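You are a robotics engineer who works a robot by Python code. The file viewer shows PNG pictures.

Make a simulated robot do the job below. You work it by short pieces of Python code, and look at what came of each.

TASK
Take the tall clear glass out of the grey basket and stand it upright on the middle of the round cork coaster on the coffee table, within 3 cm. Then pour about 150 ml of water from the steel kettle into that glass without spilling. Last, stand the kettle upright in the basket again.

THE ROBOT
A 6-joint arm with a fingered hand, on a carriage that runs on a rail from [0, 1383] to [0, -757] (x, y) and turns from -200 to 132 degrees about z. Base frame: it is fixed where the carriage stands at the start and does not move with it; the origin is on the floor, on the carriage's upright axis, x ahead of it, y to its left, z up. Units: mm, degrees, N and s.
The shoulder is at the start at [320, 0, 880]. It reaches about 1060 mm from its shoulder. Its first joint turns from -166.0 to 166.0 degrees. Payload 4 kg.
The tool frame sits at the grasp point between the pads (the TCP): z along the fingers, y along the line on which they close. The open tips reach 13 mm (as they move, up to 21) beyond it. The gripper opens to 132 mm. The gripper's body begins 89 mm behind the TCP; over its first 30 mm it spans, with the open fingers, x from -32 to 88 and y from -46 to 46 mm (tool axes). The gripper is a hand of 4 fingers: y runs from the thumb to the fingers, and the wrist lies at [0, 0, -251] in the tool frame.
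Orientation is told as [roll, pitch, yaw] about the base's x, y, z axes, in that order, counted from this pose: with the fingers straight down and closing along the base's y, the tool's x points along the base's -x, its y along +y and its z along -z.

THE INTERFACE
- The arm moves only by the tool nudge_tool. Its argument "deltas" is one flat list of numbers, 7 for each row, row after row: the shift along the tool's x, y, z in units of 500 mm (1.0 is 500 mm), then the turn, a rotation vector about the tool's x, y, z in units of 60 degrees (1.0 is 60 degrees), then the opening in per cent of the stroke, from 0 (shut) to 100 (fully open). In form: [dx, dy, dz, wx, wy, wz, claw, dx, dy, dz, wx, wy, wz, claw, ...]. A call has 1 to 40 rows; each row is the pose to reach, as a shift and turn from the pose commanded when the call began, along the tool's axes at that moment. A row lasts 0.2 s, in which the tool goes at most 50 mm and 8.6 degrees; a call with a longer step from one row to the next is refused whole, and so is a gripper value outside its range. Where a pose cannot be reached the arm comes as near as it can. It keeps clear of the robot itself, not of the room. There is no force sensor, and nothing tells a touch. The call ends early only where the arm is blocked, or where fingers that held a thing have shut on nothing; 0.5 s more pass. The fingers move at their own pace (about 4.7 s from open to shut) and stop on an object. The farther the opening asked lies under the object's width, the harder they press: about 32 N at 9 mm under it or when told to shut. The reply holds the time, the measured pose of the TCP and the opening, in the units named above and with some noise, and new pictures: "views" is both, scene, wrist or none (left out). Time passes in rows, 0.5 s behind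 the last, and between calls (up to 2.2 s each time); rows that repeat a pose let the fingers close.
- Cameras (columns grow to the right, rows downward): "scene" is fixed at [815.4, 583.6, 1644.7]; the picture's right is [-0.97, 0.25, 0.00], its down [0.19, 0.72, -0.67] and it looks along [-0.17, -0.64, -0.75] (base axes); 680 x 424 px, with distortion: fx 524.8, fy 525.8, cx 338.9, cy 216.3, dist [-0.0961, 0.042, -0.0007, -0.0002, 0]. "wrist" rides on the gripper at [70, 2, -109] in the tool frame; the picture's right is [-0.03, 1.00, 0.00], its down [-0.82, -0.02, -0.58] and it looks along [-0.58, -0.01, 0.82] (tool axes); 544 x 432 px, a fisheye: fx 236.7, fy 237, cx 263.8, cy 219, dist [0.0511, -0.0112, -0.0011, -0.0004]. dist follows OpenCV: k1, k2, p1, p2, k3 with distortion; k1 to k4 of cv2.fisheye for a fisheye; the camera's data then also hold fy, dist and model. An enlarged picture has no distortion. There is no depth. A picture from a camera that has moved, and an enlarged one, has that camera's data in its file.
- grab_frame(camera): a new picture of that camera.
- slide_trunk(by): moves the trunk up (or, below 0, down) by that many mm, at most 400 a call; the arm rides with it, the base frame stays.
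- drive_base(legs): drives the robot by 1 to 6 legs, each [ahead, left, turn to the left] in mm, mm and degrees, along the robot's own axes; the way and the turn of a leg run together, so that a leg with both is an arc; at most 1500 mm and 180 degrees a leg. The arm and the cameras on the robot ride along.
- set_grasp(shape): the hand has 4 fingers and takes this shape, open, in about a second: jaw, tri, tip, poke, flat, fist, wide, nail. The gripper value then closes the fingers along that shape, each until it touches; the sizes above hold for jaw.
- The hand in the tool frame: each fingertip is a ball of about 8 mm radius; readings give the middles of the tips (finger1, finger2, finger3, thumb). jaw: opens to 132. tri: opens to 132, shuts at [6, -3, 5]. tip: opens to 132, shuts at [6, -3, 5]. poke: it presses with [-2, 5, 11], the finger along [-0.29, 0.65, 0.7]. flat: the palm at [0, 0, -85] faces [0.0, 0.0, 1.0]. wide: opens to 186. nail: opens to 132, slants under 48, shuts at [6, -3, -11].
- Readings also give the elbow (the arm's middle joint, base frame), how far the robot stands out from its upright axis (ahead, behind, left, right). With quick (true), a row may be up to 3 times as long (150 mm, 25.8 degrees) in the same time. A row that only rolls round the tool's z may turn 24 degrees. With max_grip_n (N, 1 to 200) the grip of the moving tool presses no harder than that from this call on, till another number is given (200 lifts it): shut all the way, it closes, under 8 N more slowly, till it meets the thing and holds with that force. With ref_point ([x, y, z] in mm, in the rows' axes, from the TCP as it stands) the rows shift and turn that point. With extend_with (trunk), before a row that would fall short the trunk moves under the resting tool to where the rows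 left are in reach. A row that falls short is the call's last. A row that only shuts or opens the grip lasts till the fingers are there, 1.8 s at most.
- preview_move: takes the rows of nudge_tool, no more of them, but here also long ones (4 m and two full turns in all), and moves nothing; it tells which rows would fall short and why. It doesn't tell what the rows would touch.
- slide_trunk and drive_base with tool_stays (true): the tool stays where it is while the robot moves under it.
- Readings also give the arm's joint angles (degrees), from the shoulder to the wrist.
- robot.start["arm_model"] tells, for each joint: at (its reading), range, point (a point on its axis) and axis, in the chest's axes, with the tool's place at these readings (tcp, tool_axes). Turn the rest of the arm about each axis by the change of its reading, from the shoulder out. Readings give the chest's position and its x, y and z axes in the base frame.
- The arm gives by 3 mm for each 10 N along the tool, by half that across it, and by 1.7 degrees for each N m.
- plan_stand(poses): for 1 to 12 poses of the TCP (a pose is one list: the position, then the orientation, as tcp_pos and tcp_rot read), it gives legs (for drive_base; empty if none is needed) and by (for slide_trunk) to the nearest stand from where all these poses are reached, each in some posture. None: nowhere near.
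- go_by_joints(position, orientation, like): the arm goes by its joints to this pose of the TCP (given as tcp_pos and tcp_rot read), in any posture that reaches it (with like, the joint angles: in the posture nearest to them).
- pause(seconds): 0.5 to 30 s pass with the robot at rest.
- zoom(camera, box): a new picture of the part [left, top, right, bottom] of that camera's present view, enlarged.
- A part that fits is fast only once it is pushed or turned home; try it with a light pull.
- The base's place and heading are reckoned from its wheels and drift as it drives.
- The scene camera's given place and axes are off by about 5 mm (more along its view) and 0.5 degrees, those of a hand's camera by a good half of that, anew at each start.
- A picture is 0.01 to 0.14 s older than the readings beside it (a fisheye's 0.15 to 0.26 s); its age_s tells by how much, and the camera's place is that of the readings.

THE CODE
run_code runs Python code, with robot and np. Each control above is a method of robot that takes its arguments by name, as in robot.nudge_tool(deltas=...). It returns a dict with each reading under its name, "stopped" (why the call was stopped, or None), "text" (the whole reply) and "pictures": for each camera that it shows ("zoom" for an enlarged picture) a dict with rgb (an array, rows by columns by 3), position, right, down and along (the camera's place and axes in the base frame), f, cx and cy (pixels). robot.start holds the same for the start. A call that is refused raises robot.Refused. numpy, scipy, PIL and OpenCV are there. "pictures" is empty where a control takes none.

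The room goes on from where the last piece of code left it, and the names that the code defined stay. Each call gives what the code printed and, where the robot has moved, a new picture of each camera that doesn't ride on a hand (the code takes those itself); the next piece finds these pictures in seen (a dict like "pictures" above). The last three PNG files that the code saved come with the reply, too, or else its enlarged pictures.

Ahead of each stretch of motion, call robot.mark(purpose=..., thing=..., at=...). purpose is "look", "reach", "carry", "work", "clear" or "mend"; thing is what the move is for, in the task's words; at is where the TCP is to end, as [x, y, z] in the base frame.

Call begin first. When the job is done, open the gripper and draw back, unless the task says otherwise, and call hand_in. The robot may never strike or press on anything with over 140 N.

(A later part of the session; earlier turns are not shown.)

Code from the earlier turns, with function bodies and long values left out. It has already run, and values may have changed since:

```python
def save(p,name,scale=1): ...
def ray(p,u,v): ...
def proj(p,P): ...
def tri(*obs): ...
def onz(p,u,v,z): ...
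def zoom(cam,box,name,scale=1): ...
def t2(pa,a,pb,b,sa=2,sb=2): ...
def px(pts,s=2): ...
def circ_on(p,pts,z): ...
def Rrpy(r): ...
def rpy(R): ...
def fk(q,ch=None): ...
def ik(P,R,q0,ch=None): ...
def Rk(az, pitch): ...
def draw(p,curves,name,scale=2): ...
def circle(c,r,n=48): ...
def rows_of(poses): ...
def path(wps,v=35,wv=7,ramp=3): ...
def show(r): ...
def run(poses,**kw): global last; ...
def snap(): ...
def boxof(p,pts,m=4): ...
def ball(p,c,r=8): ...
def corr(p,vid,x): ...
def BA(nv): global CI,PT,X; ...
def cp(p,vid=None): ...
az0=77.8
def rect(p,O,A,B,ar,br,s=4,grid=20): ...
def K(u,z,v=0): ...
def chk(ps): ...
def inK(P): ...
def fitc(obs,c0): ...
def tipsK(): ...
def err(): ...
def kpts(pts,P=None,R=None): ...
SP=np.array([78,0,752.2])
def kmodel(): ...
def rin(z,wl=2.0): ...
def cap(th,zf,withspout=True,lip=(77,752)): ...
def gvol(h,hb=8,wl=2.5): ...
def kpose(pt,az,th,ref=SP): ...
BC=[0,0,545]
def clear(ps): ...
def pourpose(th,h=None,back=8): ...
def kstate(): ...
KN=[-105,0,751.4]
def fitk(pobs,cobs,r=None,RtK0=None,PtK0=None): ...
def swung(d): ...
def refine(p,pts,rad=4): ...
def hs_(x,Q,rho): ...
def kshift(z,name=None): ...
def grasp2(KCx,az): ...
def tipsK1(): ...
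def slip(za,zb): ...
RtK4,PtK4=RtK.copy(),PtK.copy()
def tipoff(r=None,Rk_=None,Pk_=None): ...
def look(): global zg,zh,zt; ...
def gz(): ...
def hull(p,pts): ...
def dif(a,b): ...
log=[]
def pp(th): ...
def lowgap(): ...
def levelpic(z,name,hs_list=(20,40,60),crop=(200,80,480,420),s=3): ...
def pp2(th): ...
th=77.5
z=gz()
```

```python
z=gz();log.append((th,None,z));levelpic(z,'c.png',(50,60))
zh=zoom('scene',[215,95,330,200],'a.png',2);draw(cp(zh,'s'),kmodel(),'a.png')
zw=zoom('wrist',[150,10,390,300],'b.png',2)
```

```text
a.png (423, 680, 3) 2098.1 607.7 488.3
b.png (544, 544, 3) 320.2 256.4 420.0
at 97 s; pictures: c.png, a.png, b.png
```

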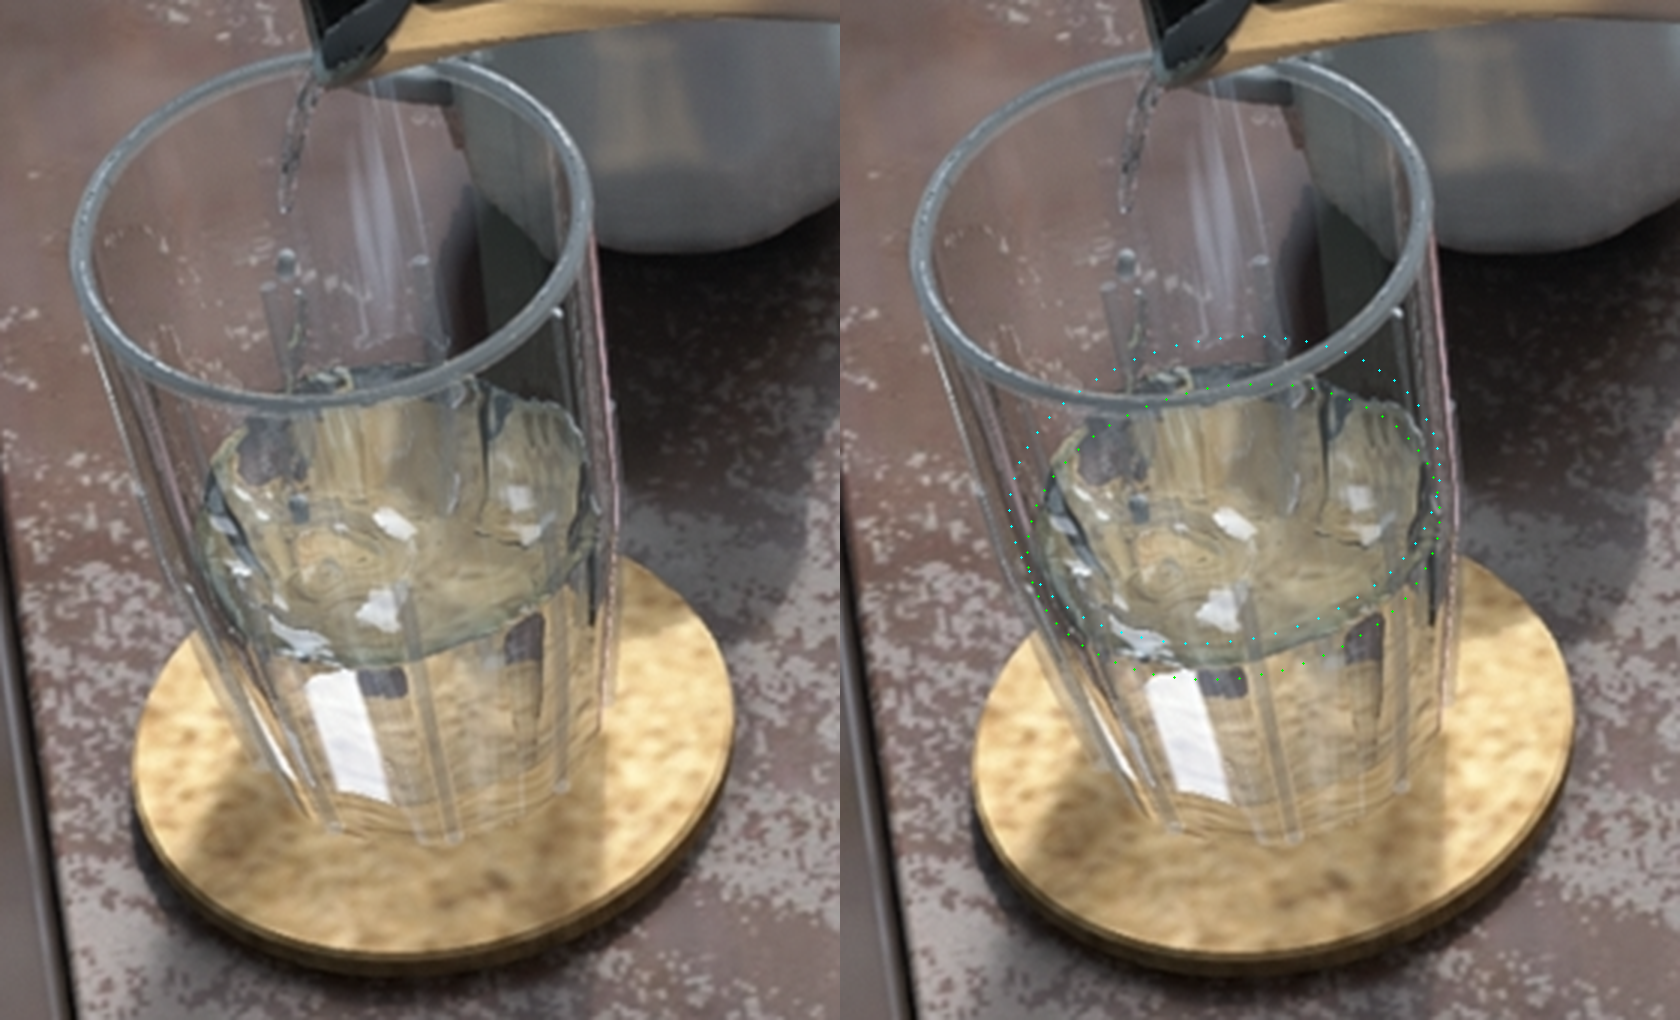

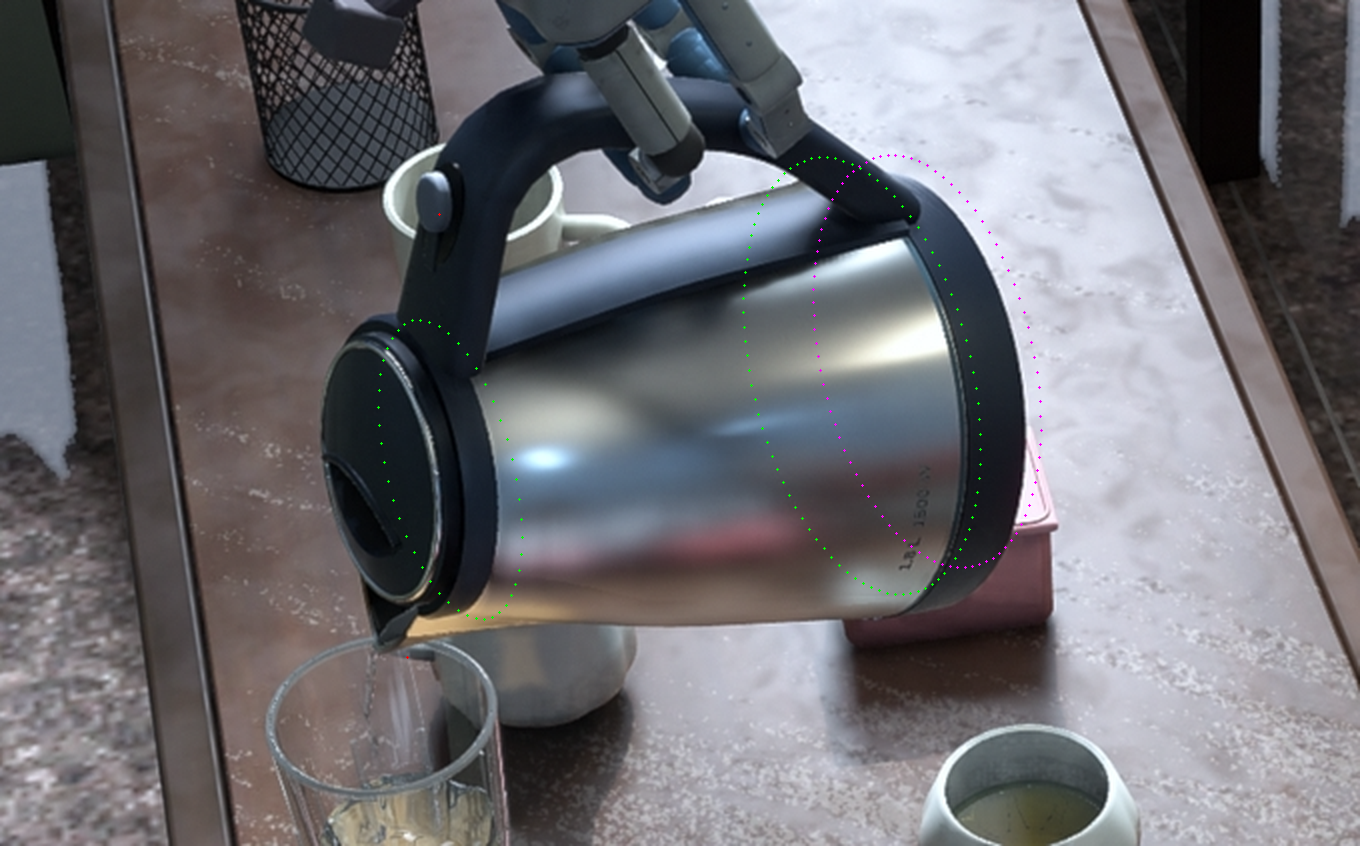

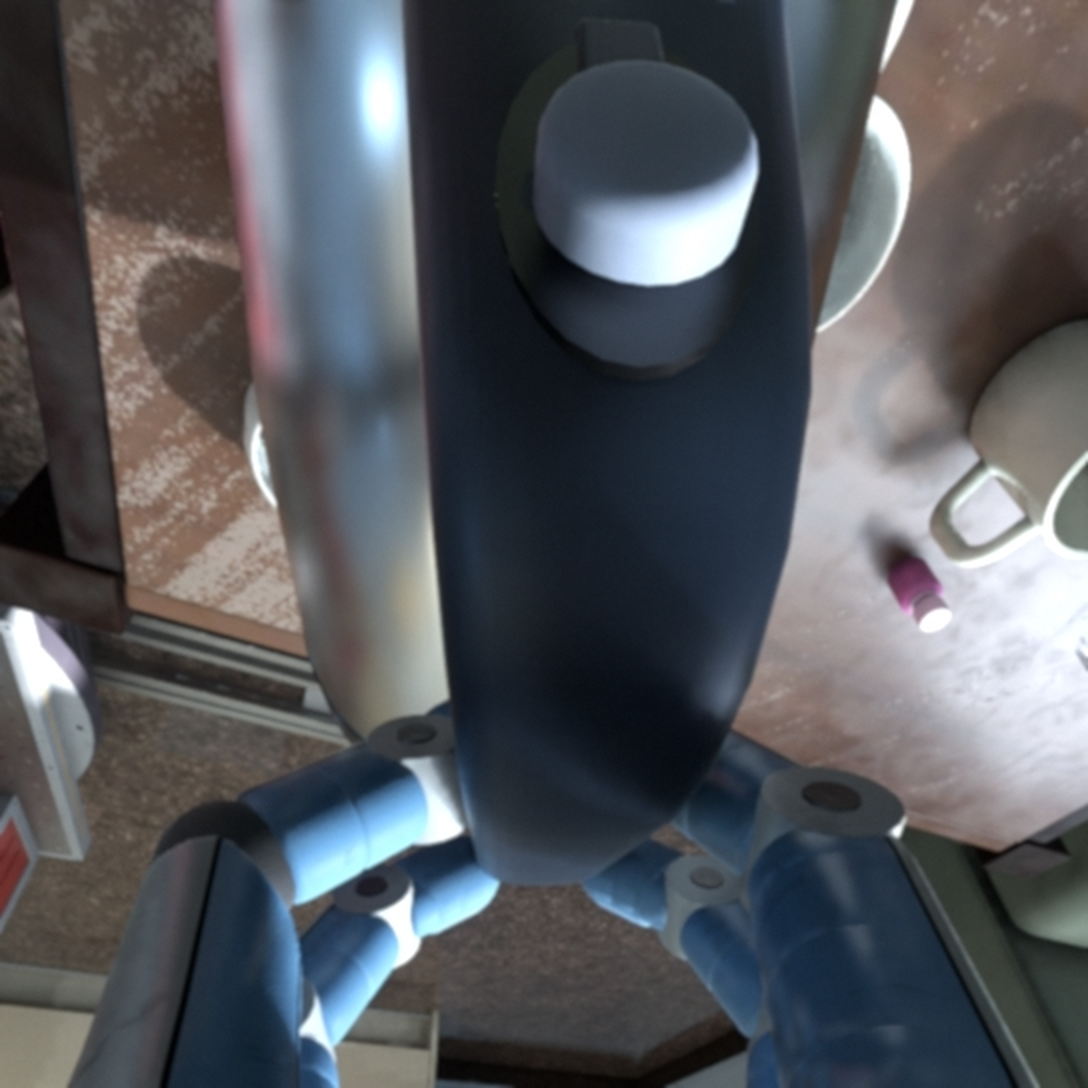

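```python
th=78.2
run(path([pourpose(th,20,19)],v=2,wv=0.25,ramp=0));kstate();z=gz();log.append((th,last['time'],z));levelpic(z,'c.png',(50,60))
```

```text
{'stopped': None, 'time': 100.4, 'tcp_pos': [691.8, -582.9, 783.7], 'tcp_rot': [-0.6, -20.4, -157.2], 'gripper_width': 14.4, 'fingertips': [[18.1, 5.6, 2.5], [-18.2, 18.8, 3.4], [-17.5, -13.4, 3.0], [19.2, -5.0, 0.9]], 'joint angles': [50.5, 49.8, 0.0, 62.0, -20.0, 75.7, 23.0], 'chest position': [319.5, -0.2, 879.5]}
tilt 78.02 spout-G [-17.6  -6.  141.1]
at 101 s; pictures: scene, c.png
```

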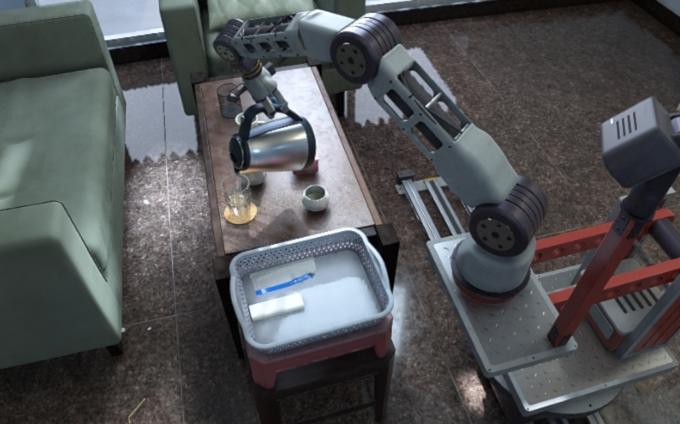

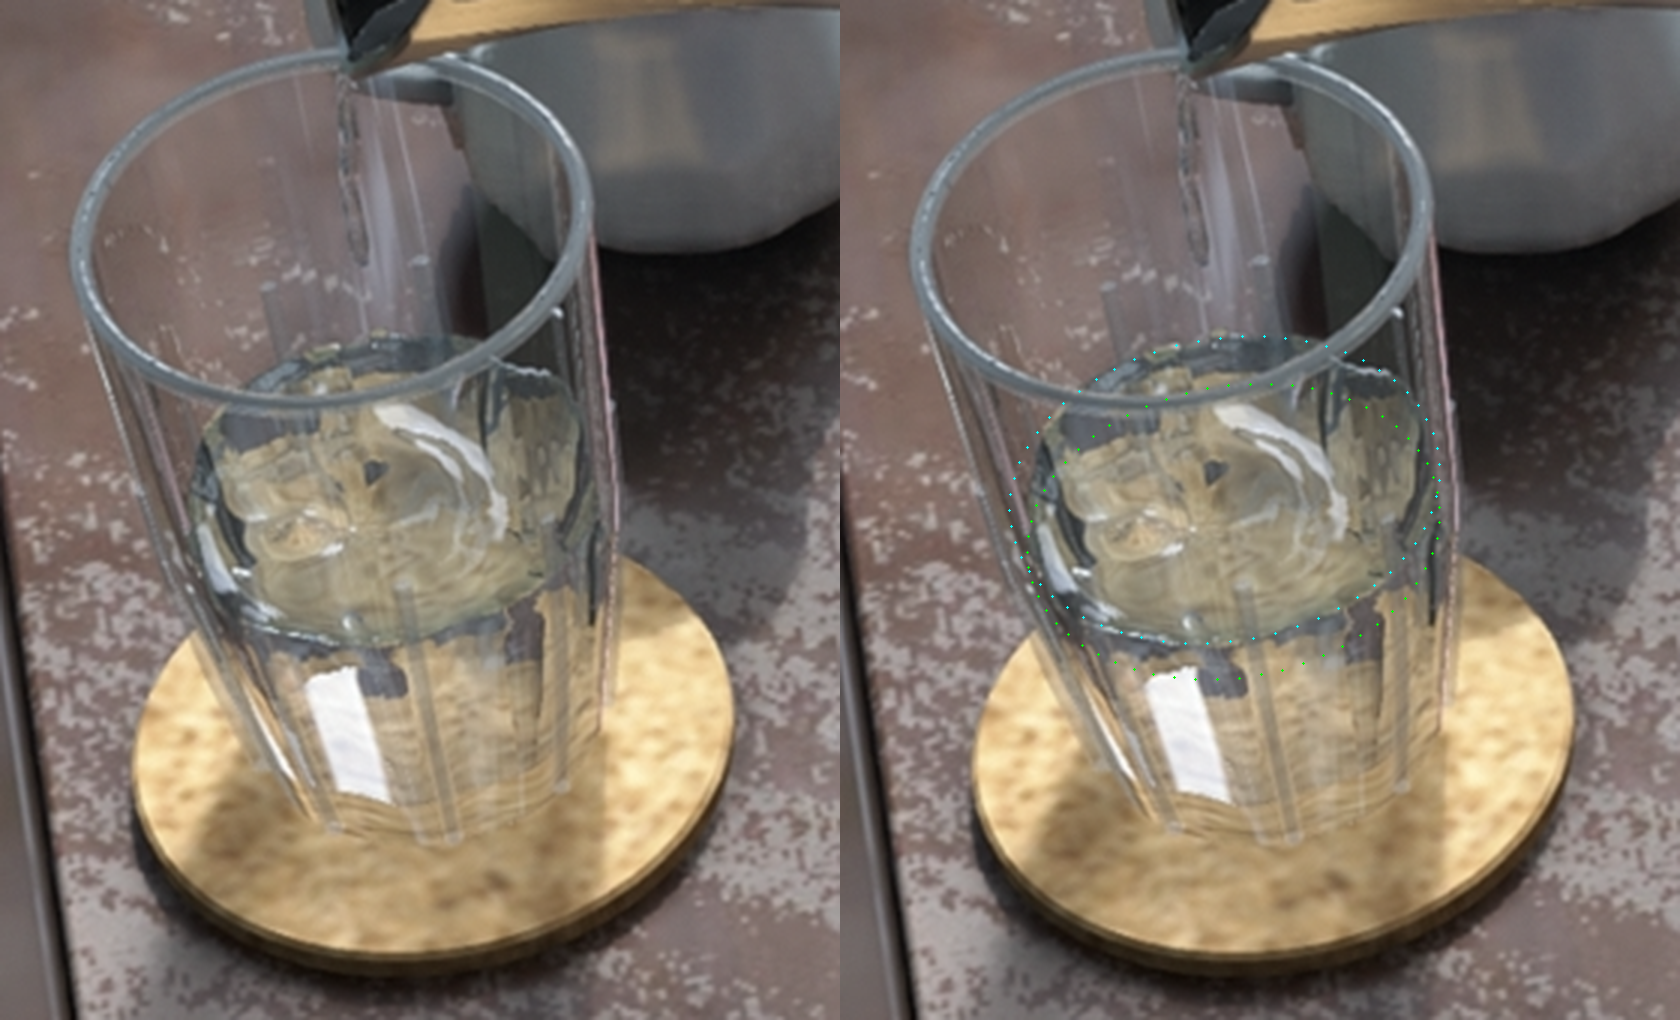

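```python
ps=path([pourpose(66,34,18)],v=8,wv=1.8,ramp=1)
robot.mark(purpose='work',thing='stop pouring from the steel kettle',at=[float(x) for x in ps[-1][0]])
run(ps);kstate();z=gz();log.append((66,last['time'],z));levelpic(z,'c.png',(60,65))
zh=zoom('scene',[215,95,330,200],'a.png',2);draw(cp(zh,'s'),kmodel(),'a.png')
zbk=zoom('scene',[228,222,398,355],'b.png',2)
```

```text
{'stopped': None, 'time': 102.6, 'tcp_pos': [660.6, -595.2, 766.0], 'tcp_rot': [0.0, -8.6, -157.3], 'gripper_width': 14.5, 'fingertips': [[18.1, 5.6, 2.5], [-18.1, 20.1, 3.7], [-17.5, -13.4, 3.0], [19.2, -5.0, 0.9]], 'joint angles': [57.1, 46.4, 0.0, 69.5, -9.3, 65.8, 14.2], 'chest position': [319.5, -0.2, 879.5]}
tilt 66.2 spout-G [-17.6  -6.8 154.1]
a.png (423, 680, 3) 2098.1 607.7 488.3
b.png (423, 680, 3) 1654.3 422.7 -18.0
at 105 s; pictures: scene, c.png, a.png, b.png
```

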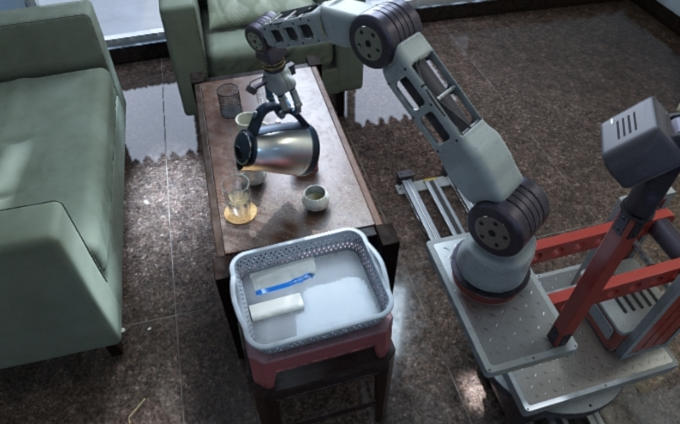

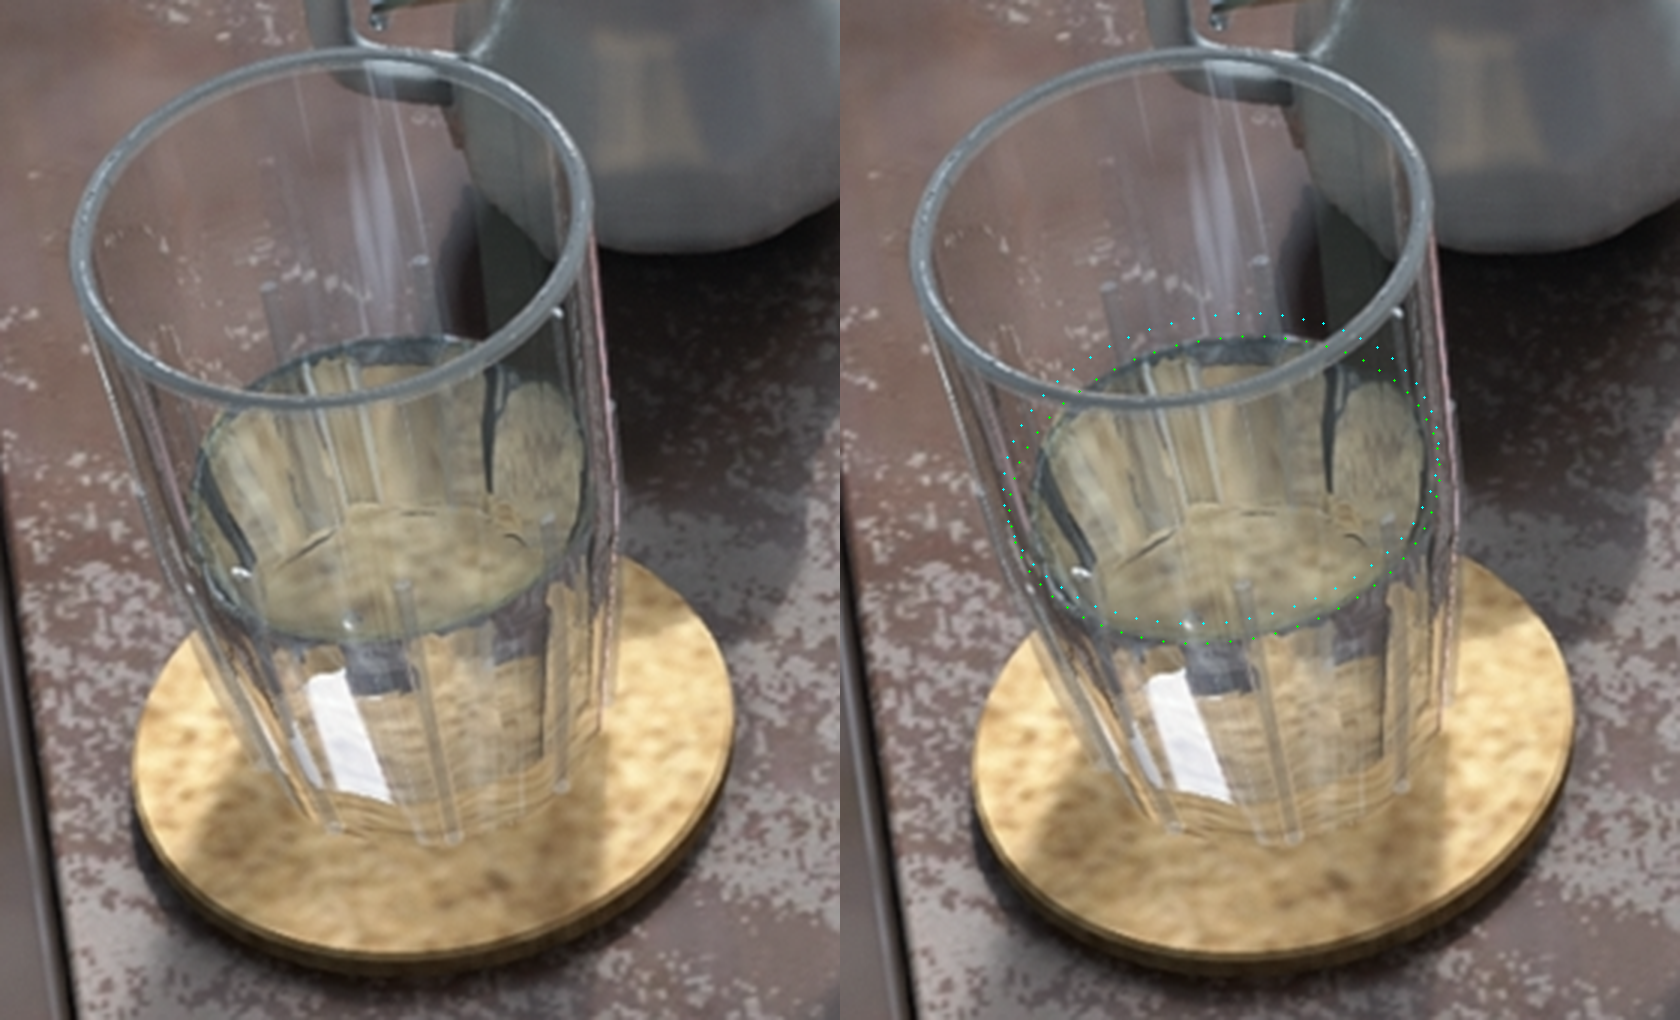

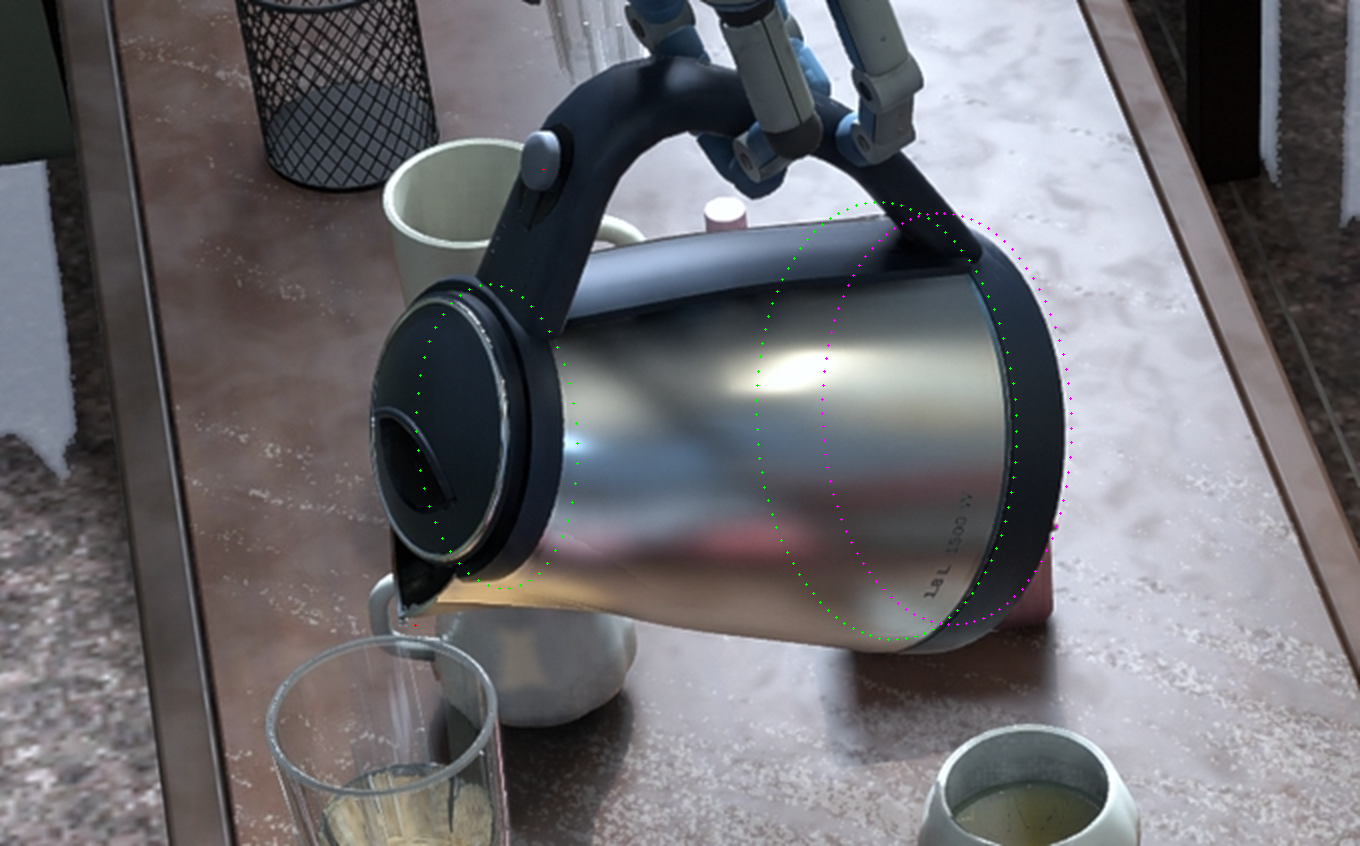

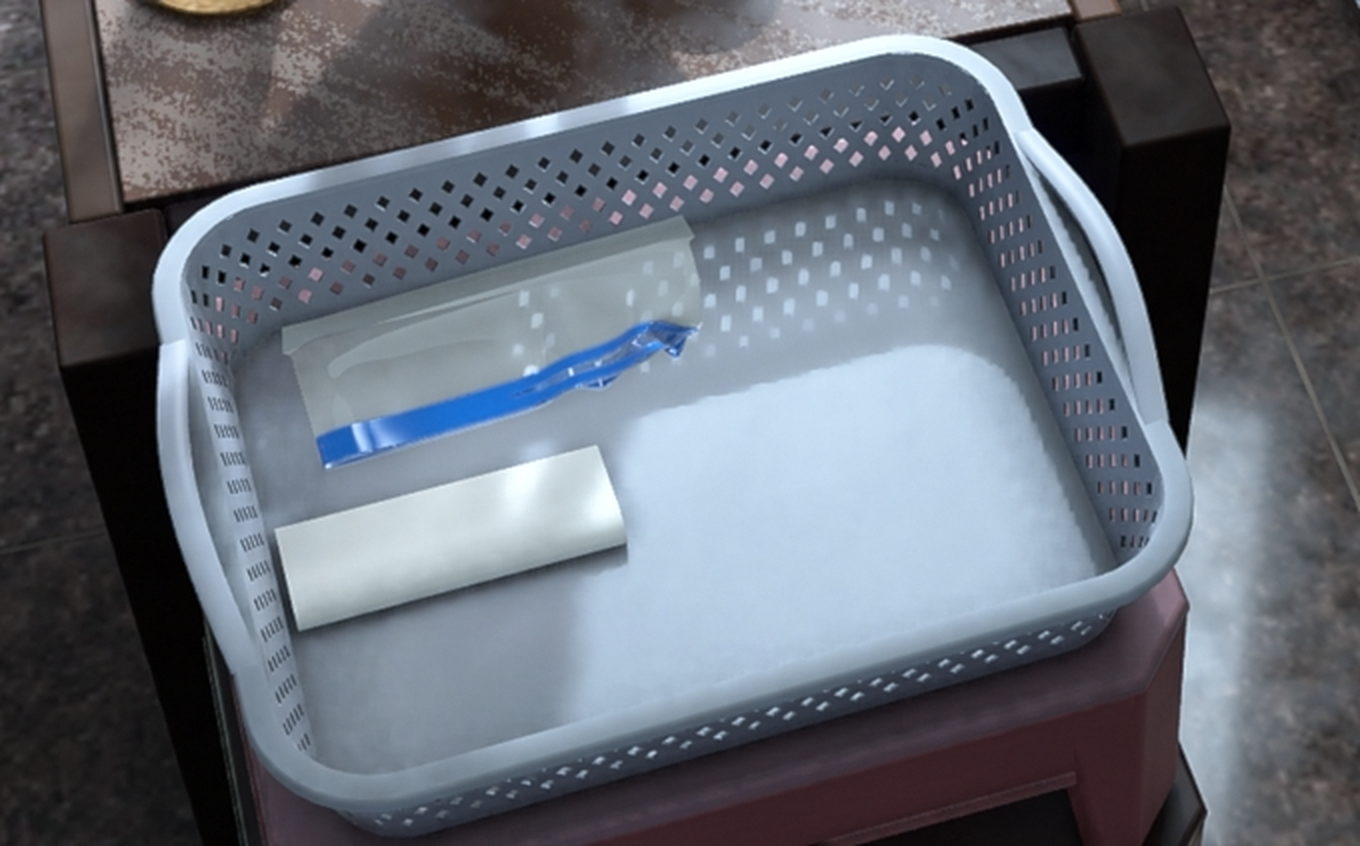

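```python
pb=cp(zbk,'s')
for n,uv,zz in [('bag corner',(680,357),547),('bag c2',(702,325),546),('bag c3',(608,387),546),('white',(598,446),552),('white2',(626,544),548),('floor right',(1040,380),545),('floor right',(1108,550),545),('rim in near',(800,660),607),('rim in near',(1050,592),607),('rim in right',(1075,290),607),('rim in right',(1140,440),607),('rim far',(780,80),607)]:
    print(n,onz(pb,*px(uv),zz))
KF=np.array([635,-101.])
draw(pb,[(circle([*KF,545],79,120),(255,0,0)),(circle([*KF,607],82,120),(0,255,0)),(circle([638.4,-112.9,545],79,60),(255,255,0))],'a.png')
zt=zoom('wrist',[185,0,365,130],'b.png',2)
zdry=zoom('scene',[205,150,330,260],'c.png',2)
```

```text
bag corner [ 686.6 -182.5  547. ]
bag c2 [ 674.3 -196.4  546. ]
bag c3 [ 717.7 -176.2  546. ]
white [ 727.9 -145.6  552. ]
white2 [ 726.4 -101.5  548. ]
floor right [ 548.7 -136.1  545. ]
floor right [546.5 -53.4 545. ]
rim in near [681.7  -2.1 607. ]
rim in near [587.5  -6.1 607. ]
rim in right [ 538.4 -132.5  607. ]
rim in right [535.7 -60.1 607. ]
rim far [ 623.6 -264.8  607. ]
b.png (544, 544, 3) 494.3 233.4 704.1
c.png (423, 680, 3) 2009.9 615.1 255.1
at 105 s; pictures: a.png, b.png, c.png
```

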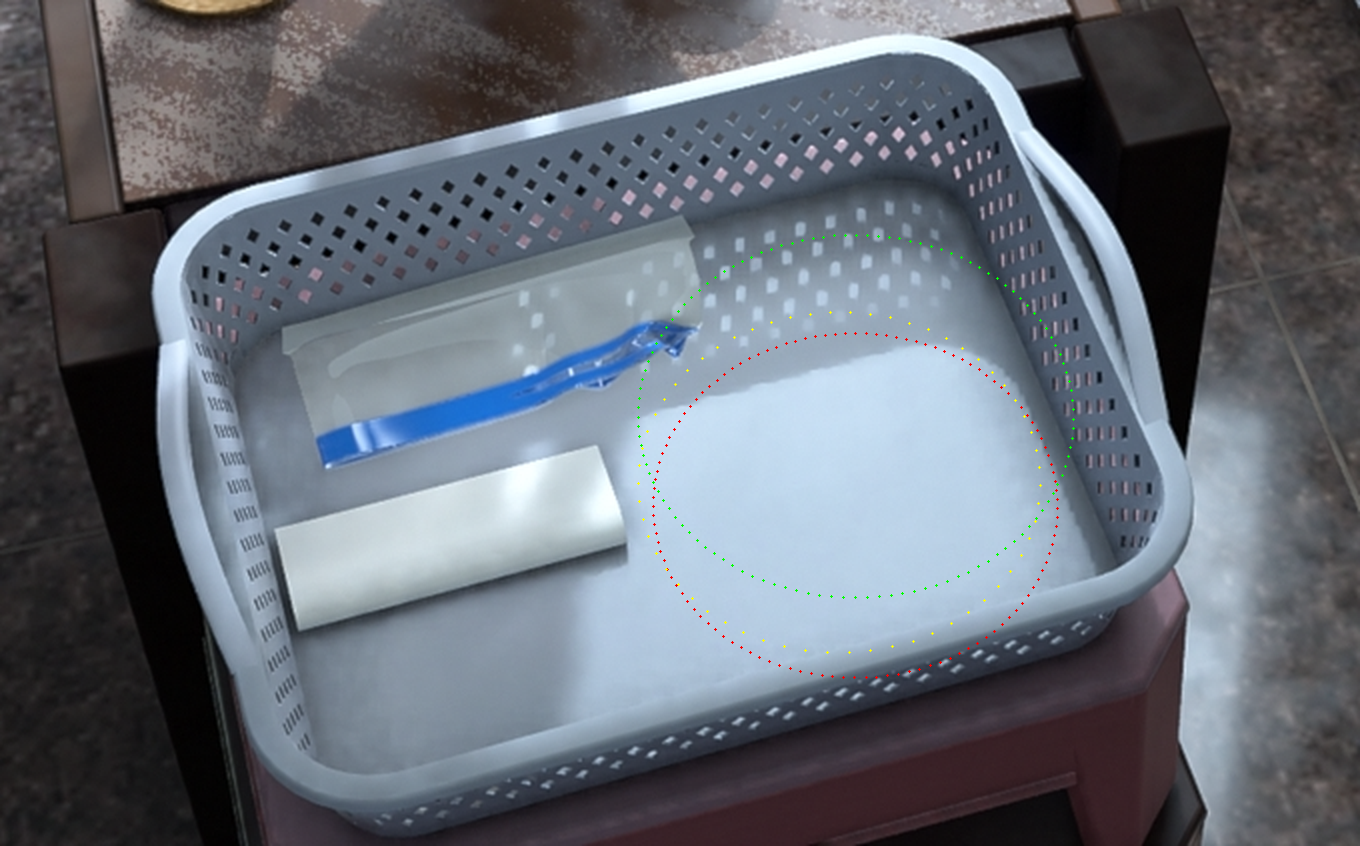

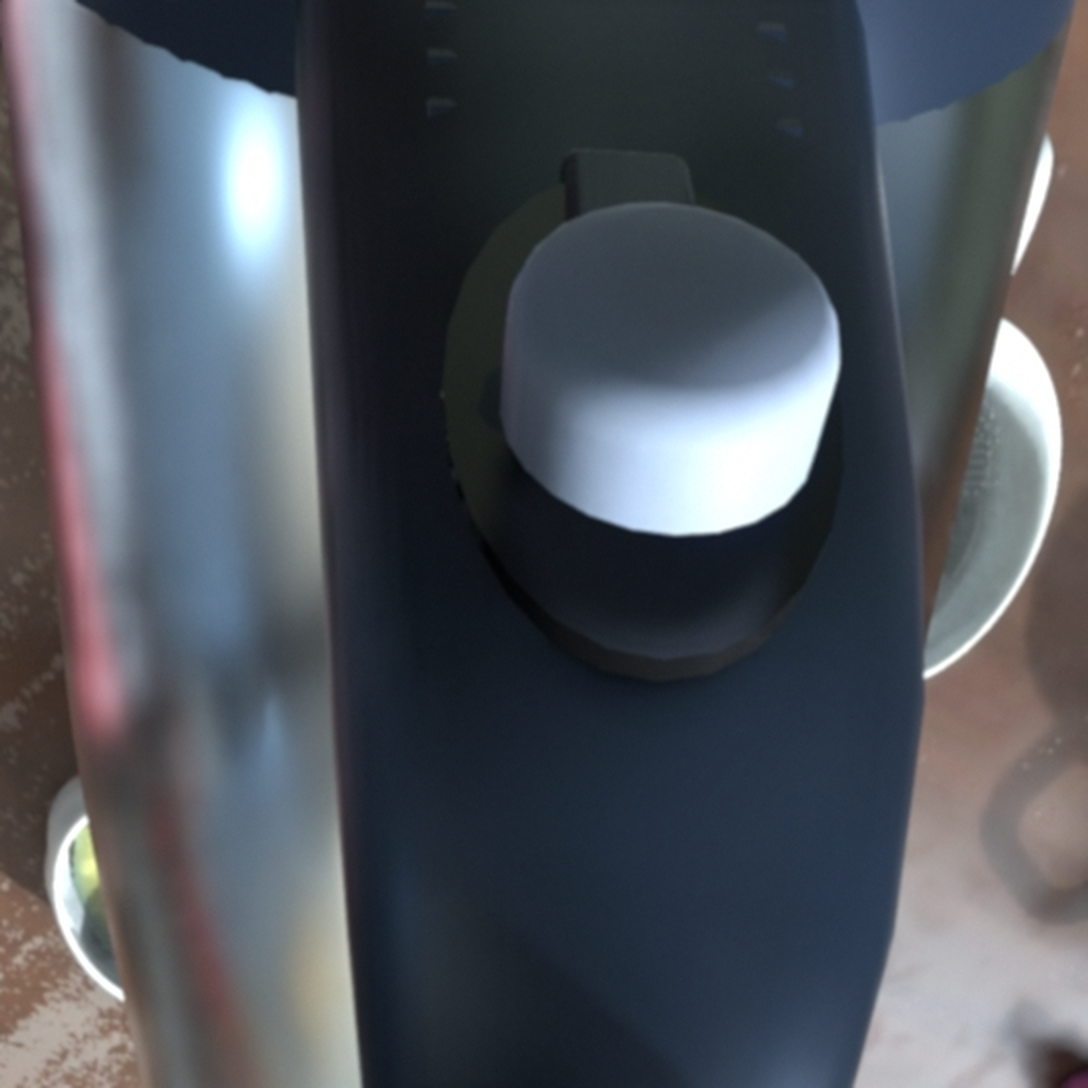

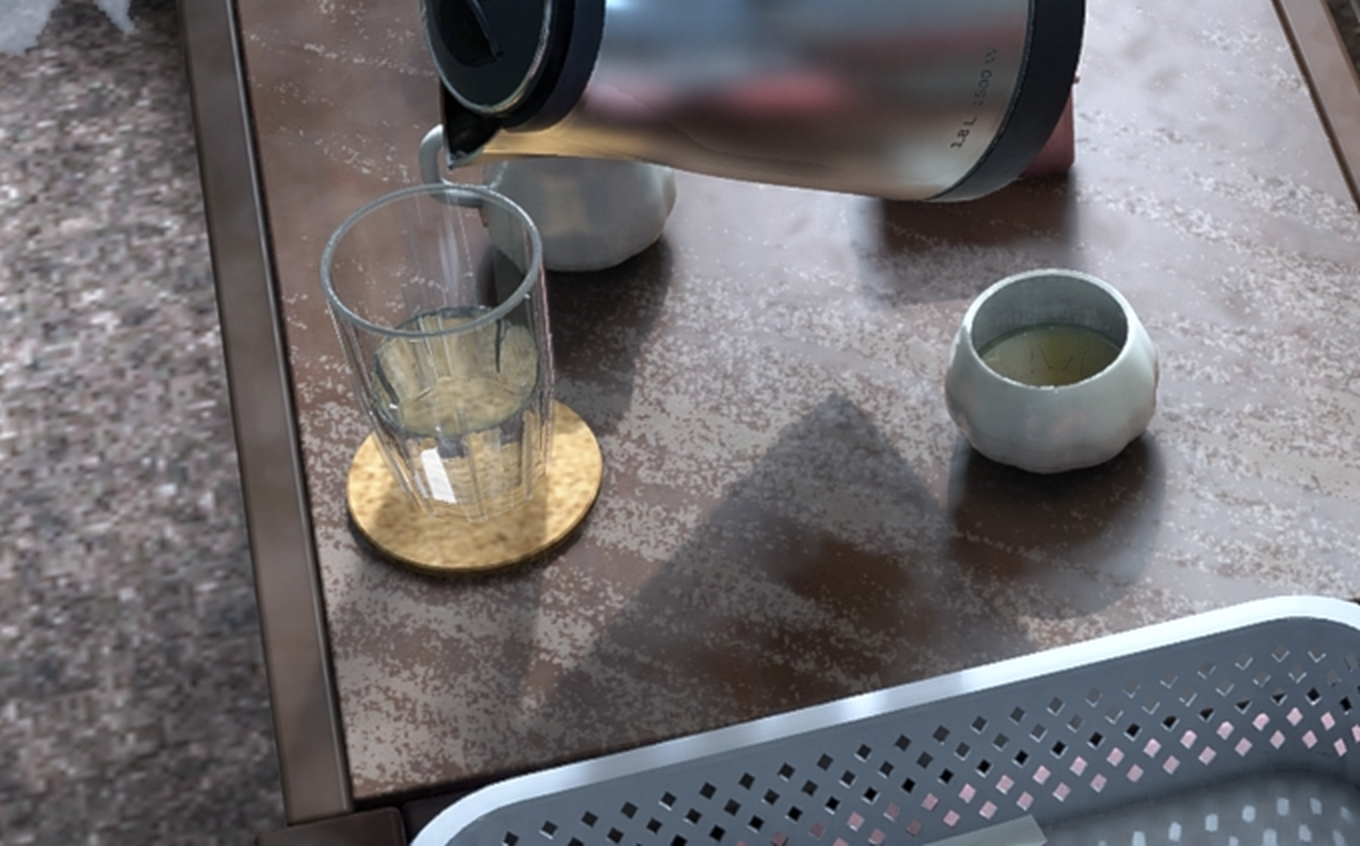

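```python
sS,wT=cp(zh,'s'),cp(zt)
RtK,PtK=fitk([(sS,(400,614),SP),(sS,(536,158),KN),(wT,(672,305),KN),(wT,(438,57),[-67.7,11,749.3]),(wT,(781,77),[-67.7,-11,749.3])],
  [(sS,[(974,282),(997,345),(1007,420),(1003,500),(985,567),(950,620),(910,647)],573.7,80.9),(wT,[(90,8),(180,60),(285,96),(890,122),(965,100),(1040,52)],741.2,52)])
kstate();tipoff();RtK7,PtK7=RtK.copy(),PtK.copy()
KF=np.array([637,-104.])
psD=path([pourpose(53,135,28),kpose([650,-450,710],38,34,BC),kpose([645,-270,715],62,12,BC),kpose([*KF,698],az0,0,BC)],v=28,wv=3.8,ramp=4)
print(len(psD));o=chk(psD);c=clear(psD)
RtK,PtK=RtK4,PtK4;c2=clear(psD[8:]);RtK,PtK=RtK7,PtK7
assert min(min(v) for v in c.values())>12 and min(min(v) for v in c2.values())>10 and o[:,-1].max()<0.5
robot.mark(purpose='carry',thing='steel kettle',at=[float(x) for x in kpose([*KF,545],az0,0,BC)[0]])
run(psD);v20=snap();err();kstate()
z20s=zoom('scene',[285,150,390,290],'a.png',2);draw(cp(z20s,'s'),kmodel(),'a.png')
z20t=zoom('wrist',[185,0,365,130],'b.png',2)
```

```text
fit [ 3.  -1.7 -7.6  2.2 -1.3  0.6] rms 0.52
tilt 64.92 spout-G [-12.1  -1.8 162.8]
tips [[-106.6, -3.6, 668.9], [-125.6, -20.7, 639.5], [-126.1, 12.7, 637.6], [-107.4, 7.1, 669.8]] off [22.2 -3.5 -4.6 21.6]
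28
min [ 58.  25.  70.  -8.  65. -72.   0.] max [ 70.  46. 117.  36.  84.  13.   0.] step [2.  3.  4.5 4.1 2.  4.5 0. ]
{'glass': (np.float64(32.9), 0), 'mug': (np.float64(60.4), 0), 'bowl': (np.float64(47.4), 0), 'box': (np.float64(55.0), 0), 'mug2': (np.float64(164.8), 1), 'table': (np.float64(84.2), 0), 'basket': (np.float64(77.2), 16)}
{'glass': (np.float64(128.2), 0), 'mug': (np.float64(148.2), 0), 'bowl': (np.float64(119.3), 0), 'box': (np.float64(136.5), 0), 'mug2': (np.float64(232.4), 0), 'table': (np.float64(160.0), 19), 'basket': (np.float64(25.9), 12)}
{'stopped': None, 'time': 110.8, 'tcp_pos': [609.9, -218.6, 808.2], 'tcp_rot': [8.5, 55.6, -94.6], 'gripper_width': 16.7, 'fingertips': [[18.5, 7.2, 3.3], [-17.2, 20.2, 3.5], [-17.6, -14.0, 2.8], [18.8, -3.8, 1.0]], 'joint angles': [60.7, 28.0, 0.0, 117.3, 35.7, 83.0, -72.2], 'chest position': [319.5, -0.0, 879.5]}
pos err (tool) [ 1.  -1.4  0.6] rot err [ 0.16 -0.31 -0.12]
tilt 0.33 spout-G [-182.9  510.8  438.1]
a.png (423, 680, 3) 1586.2 344.2 200.3
b.png (544, 544, 3) 494.3 233.4 704.1
at 111 s; pictures: scene, w.png, a.png, b.png
```

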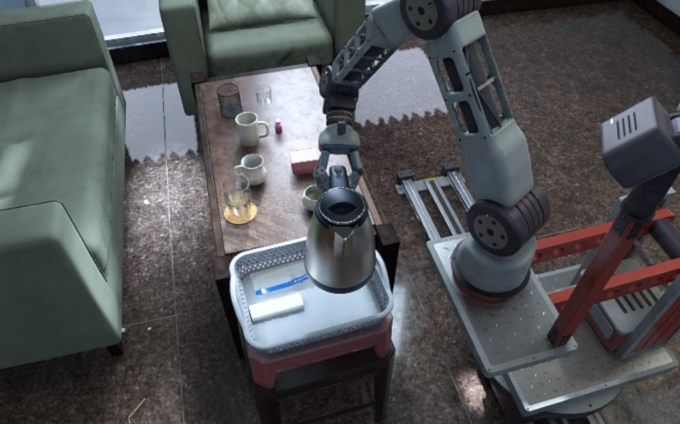

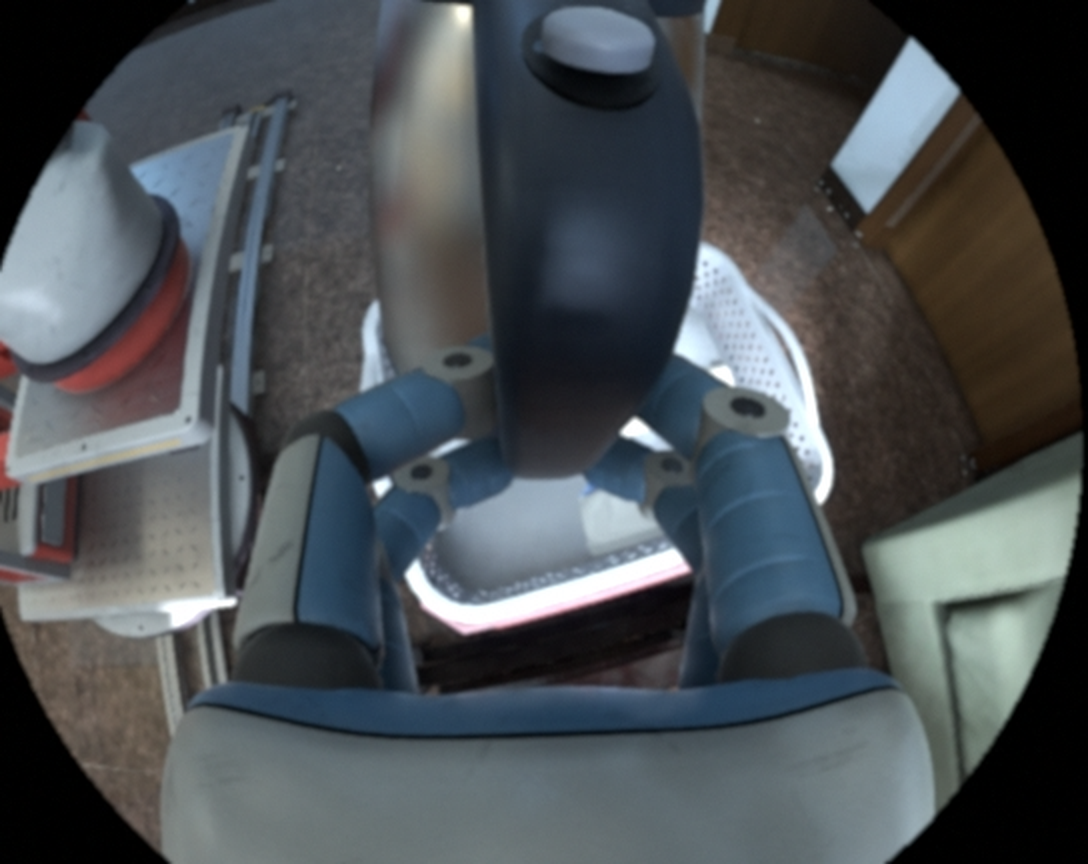

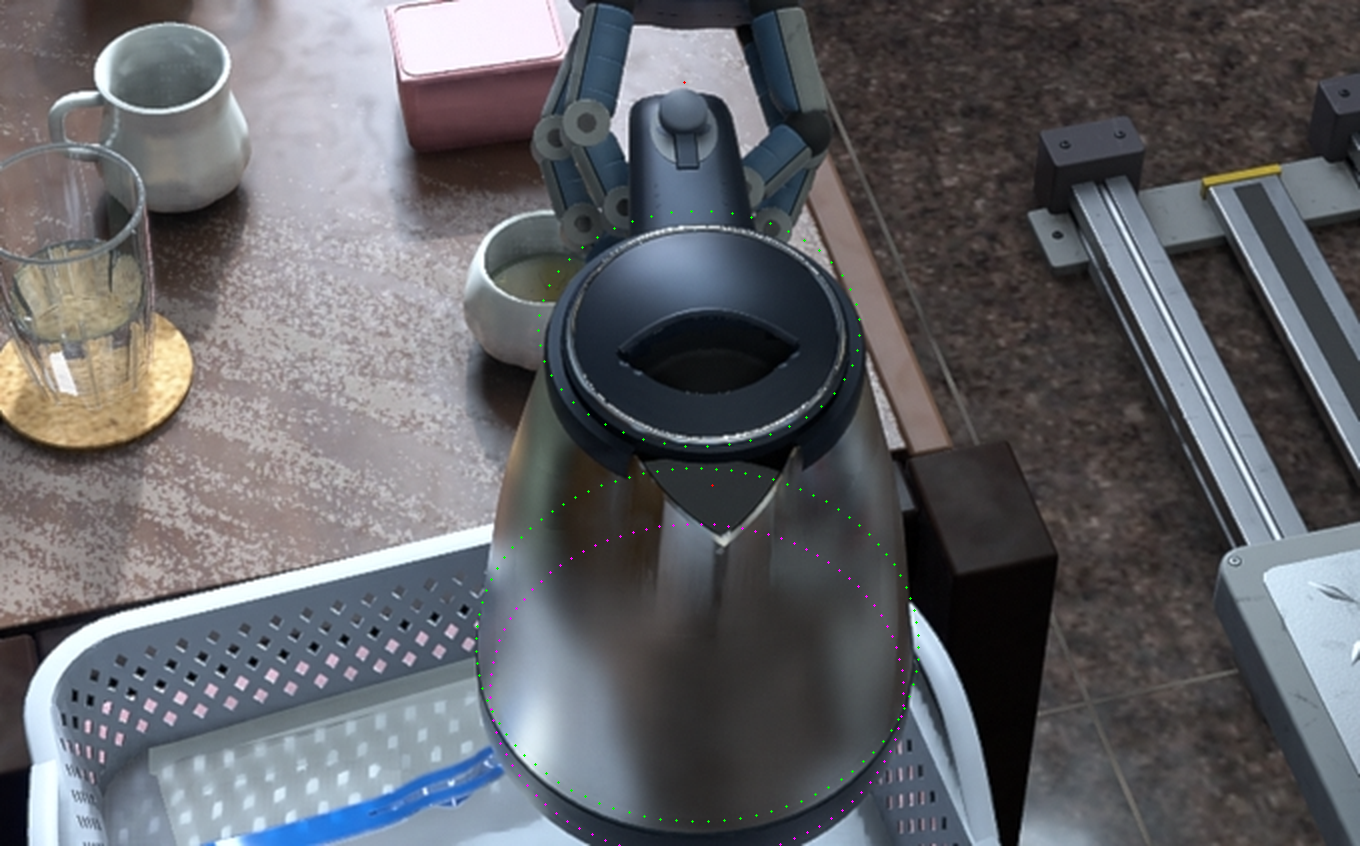

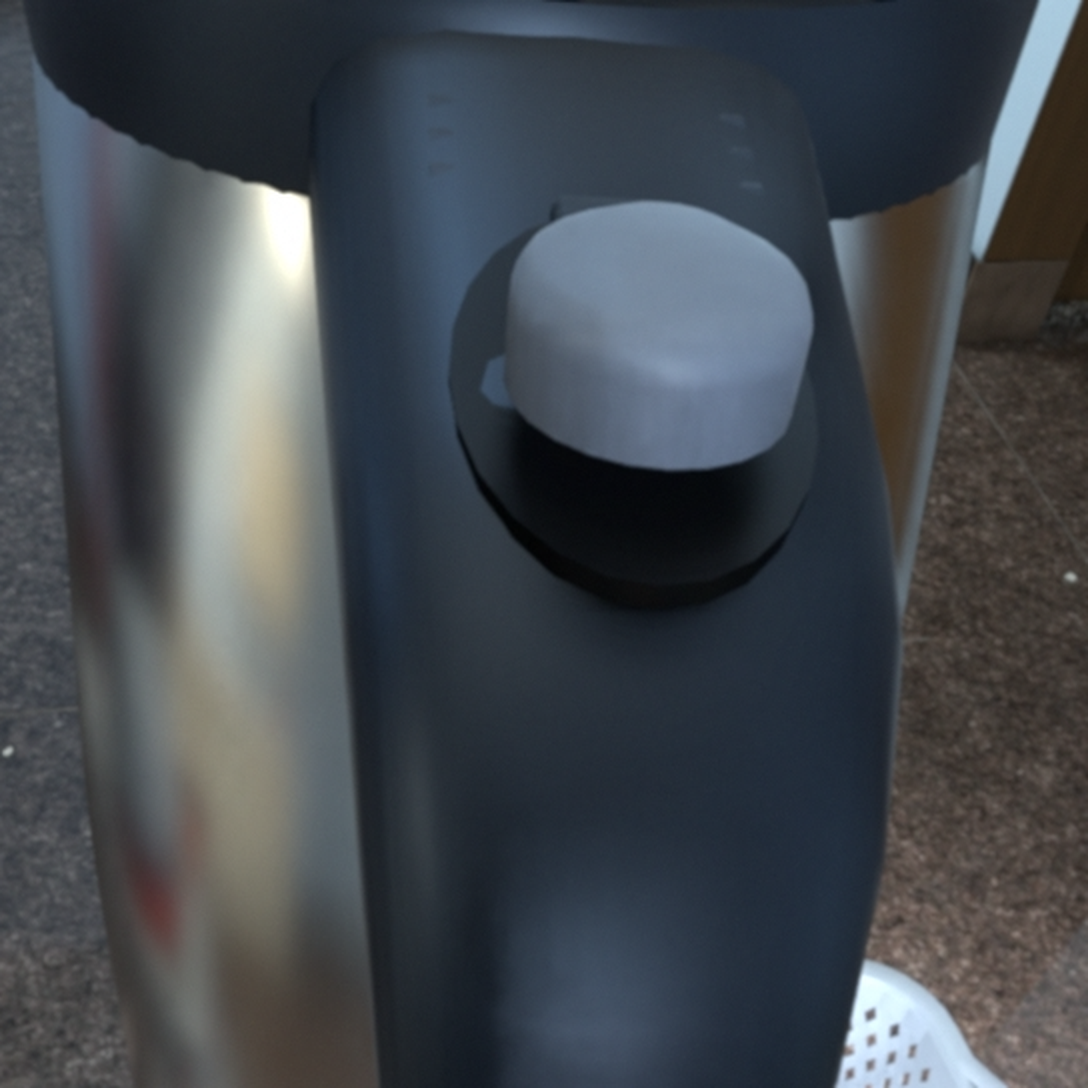

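```python
sS,wT=cp(z20s,'s'),cp(z20t)
RtK,PtK=fitk([(sS,(721,547),SP),(sS,(683,107),KN),(wT,(661,280),KN),(wT,(433,135),[-67.7,11,749.3]),(wT,(743,153),[-67.7,-11,749.3])],
  [(sS,[(477,650),(497,730),(570,803),(695,834),(810,803),(885,738),(914,655)],573.7,80.9),(wT,[(70,100),(170,157),(295,193),(845,218),(910,202),(965,173)],741.2,52)])
kstate();tipoff();print('base',kpts(BC))
ps=path([kpose([*KF,635],az0,0,BC),kpose([*KF,570],az0,0,BC)],v=17,wv=1.6,ramp=3)
print(len(ps));chk(ps);c=clear(ps);assert min(c['basket'])>8
robot.mark(purpose='carry',thing='steel kettle',at=[float(x) for x in kpose([*KF,545],az0,0,BC)[0]])
run(ps);v21=snap();err();print('base',kpts(BC))
z21s=zoom('scene',[285,190,390,330],'a.png',2);draw(cp(z21s,'s'),kmodel(),'a.png')
z21t=zoom('wrist',[185,0,365,130],'b.png',2)
```

```text
fit [-4.   0.1 10.2 -0.4  5.2  1.2] rms 0.48
tilt 5.56 spout-G [-183.6  518.   416.3]
tips [[-106.4, -3.0, 673.6], [-123.7, -18.0, 643.2], [-123.7, 16.2, 640.6], [-108.1, 8.1, 674.1]] off [23.2 -0.4 -1.2 21.6]
base [[ 633.84858169 -114.73550513  683.91014452]]
11
min [ 61.  29. 116.  36.  75. -82.   0.] max [ 62.  46. 117.  39.  83. -73.   0.] step [0.4 2.5 0.3 0.6 1.4 1.4 0. ]
{'glass': (np.float64(250.9), 10), 'mug': (np.float64(309.8), 10), 'bowl': (np.float64(219.0), 10), 'box': (np.float64(301.8), 10), 'mug2': (np.float64(394.8), 10), 'table': (np.float64(109.0), 10), 'basket': (np.float64(13.3), 8)}
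{'stopped': None, 'time': 113.5, 'tcp_pos': [606.8, -218.5, 684.4], 'tcp_rot': [9.2, 61.1, -95.2], 'gripper_width': 17.4, 'fingertips': [[18.5, 7.2, 3.3], [-17.2, 20.2, 3.5], [-17.6, -14.0, 2.8], [20.0, -3.5, -1.0]], 'joint angles': [62.1, 45.6, 0.0, 116.0, 38.8, 75.4, -82.1], 'chest position': [319.5, -0.0, 879.5]}
pos err (tool) [ 0.9 -1.9 -0.8] rot err [ 0.12 -0.03 -0.13]
base [[ 634.76639202 -103.86159282  570.88677367]]
a.png (423, 680, 3) 1582.3 344.2 79.0
b.png (544, 544, 3) 494.3 233.4 704.1
at 114 s; pictures: scene, w.png, a.png, b.png
```

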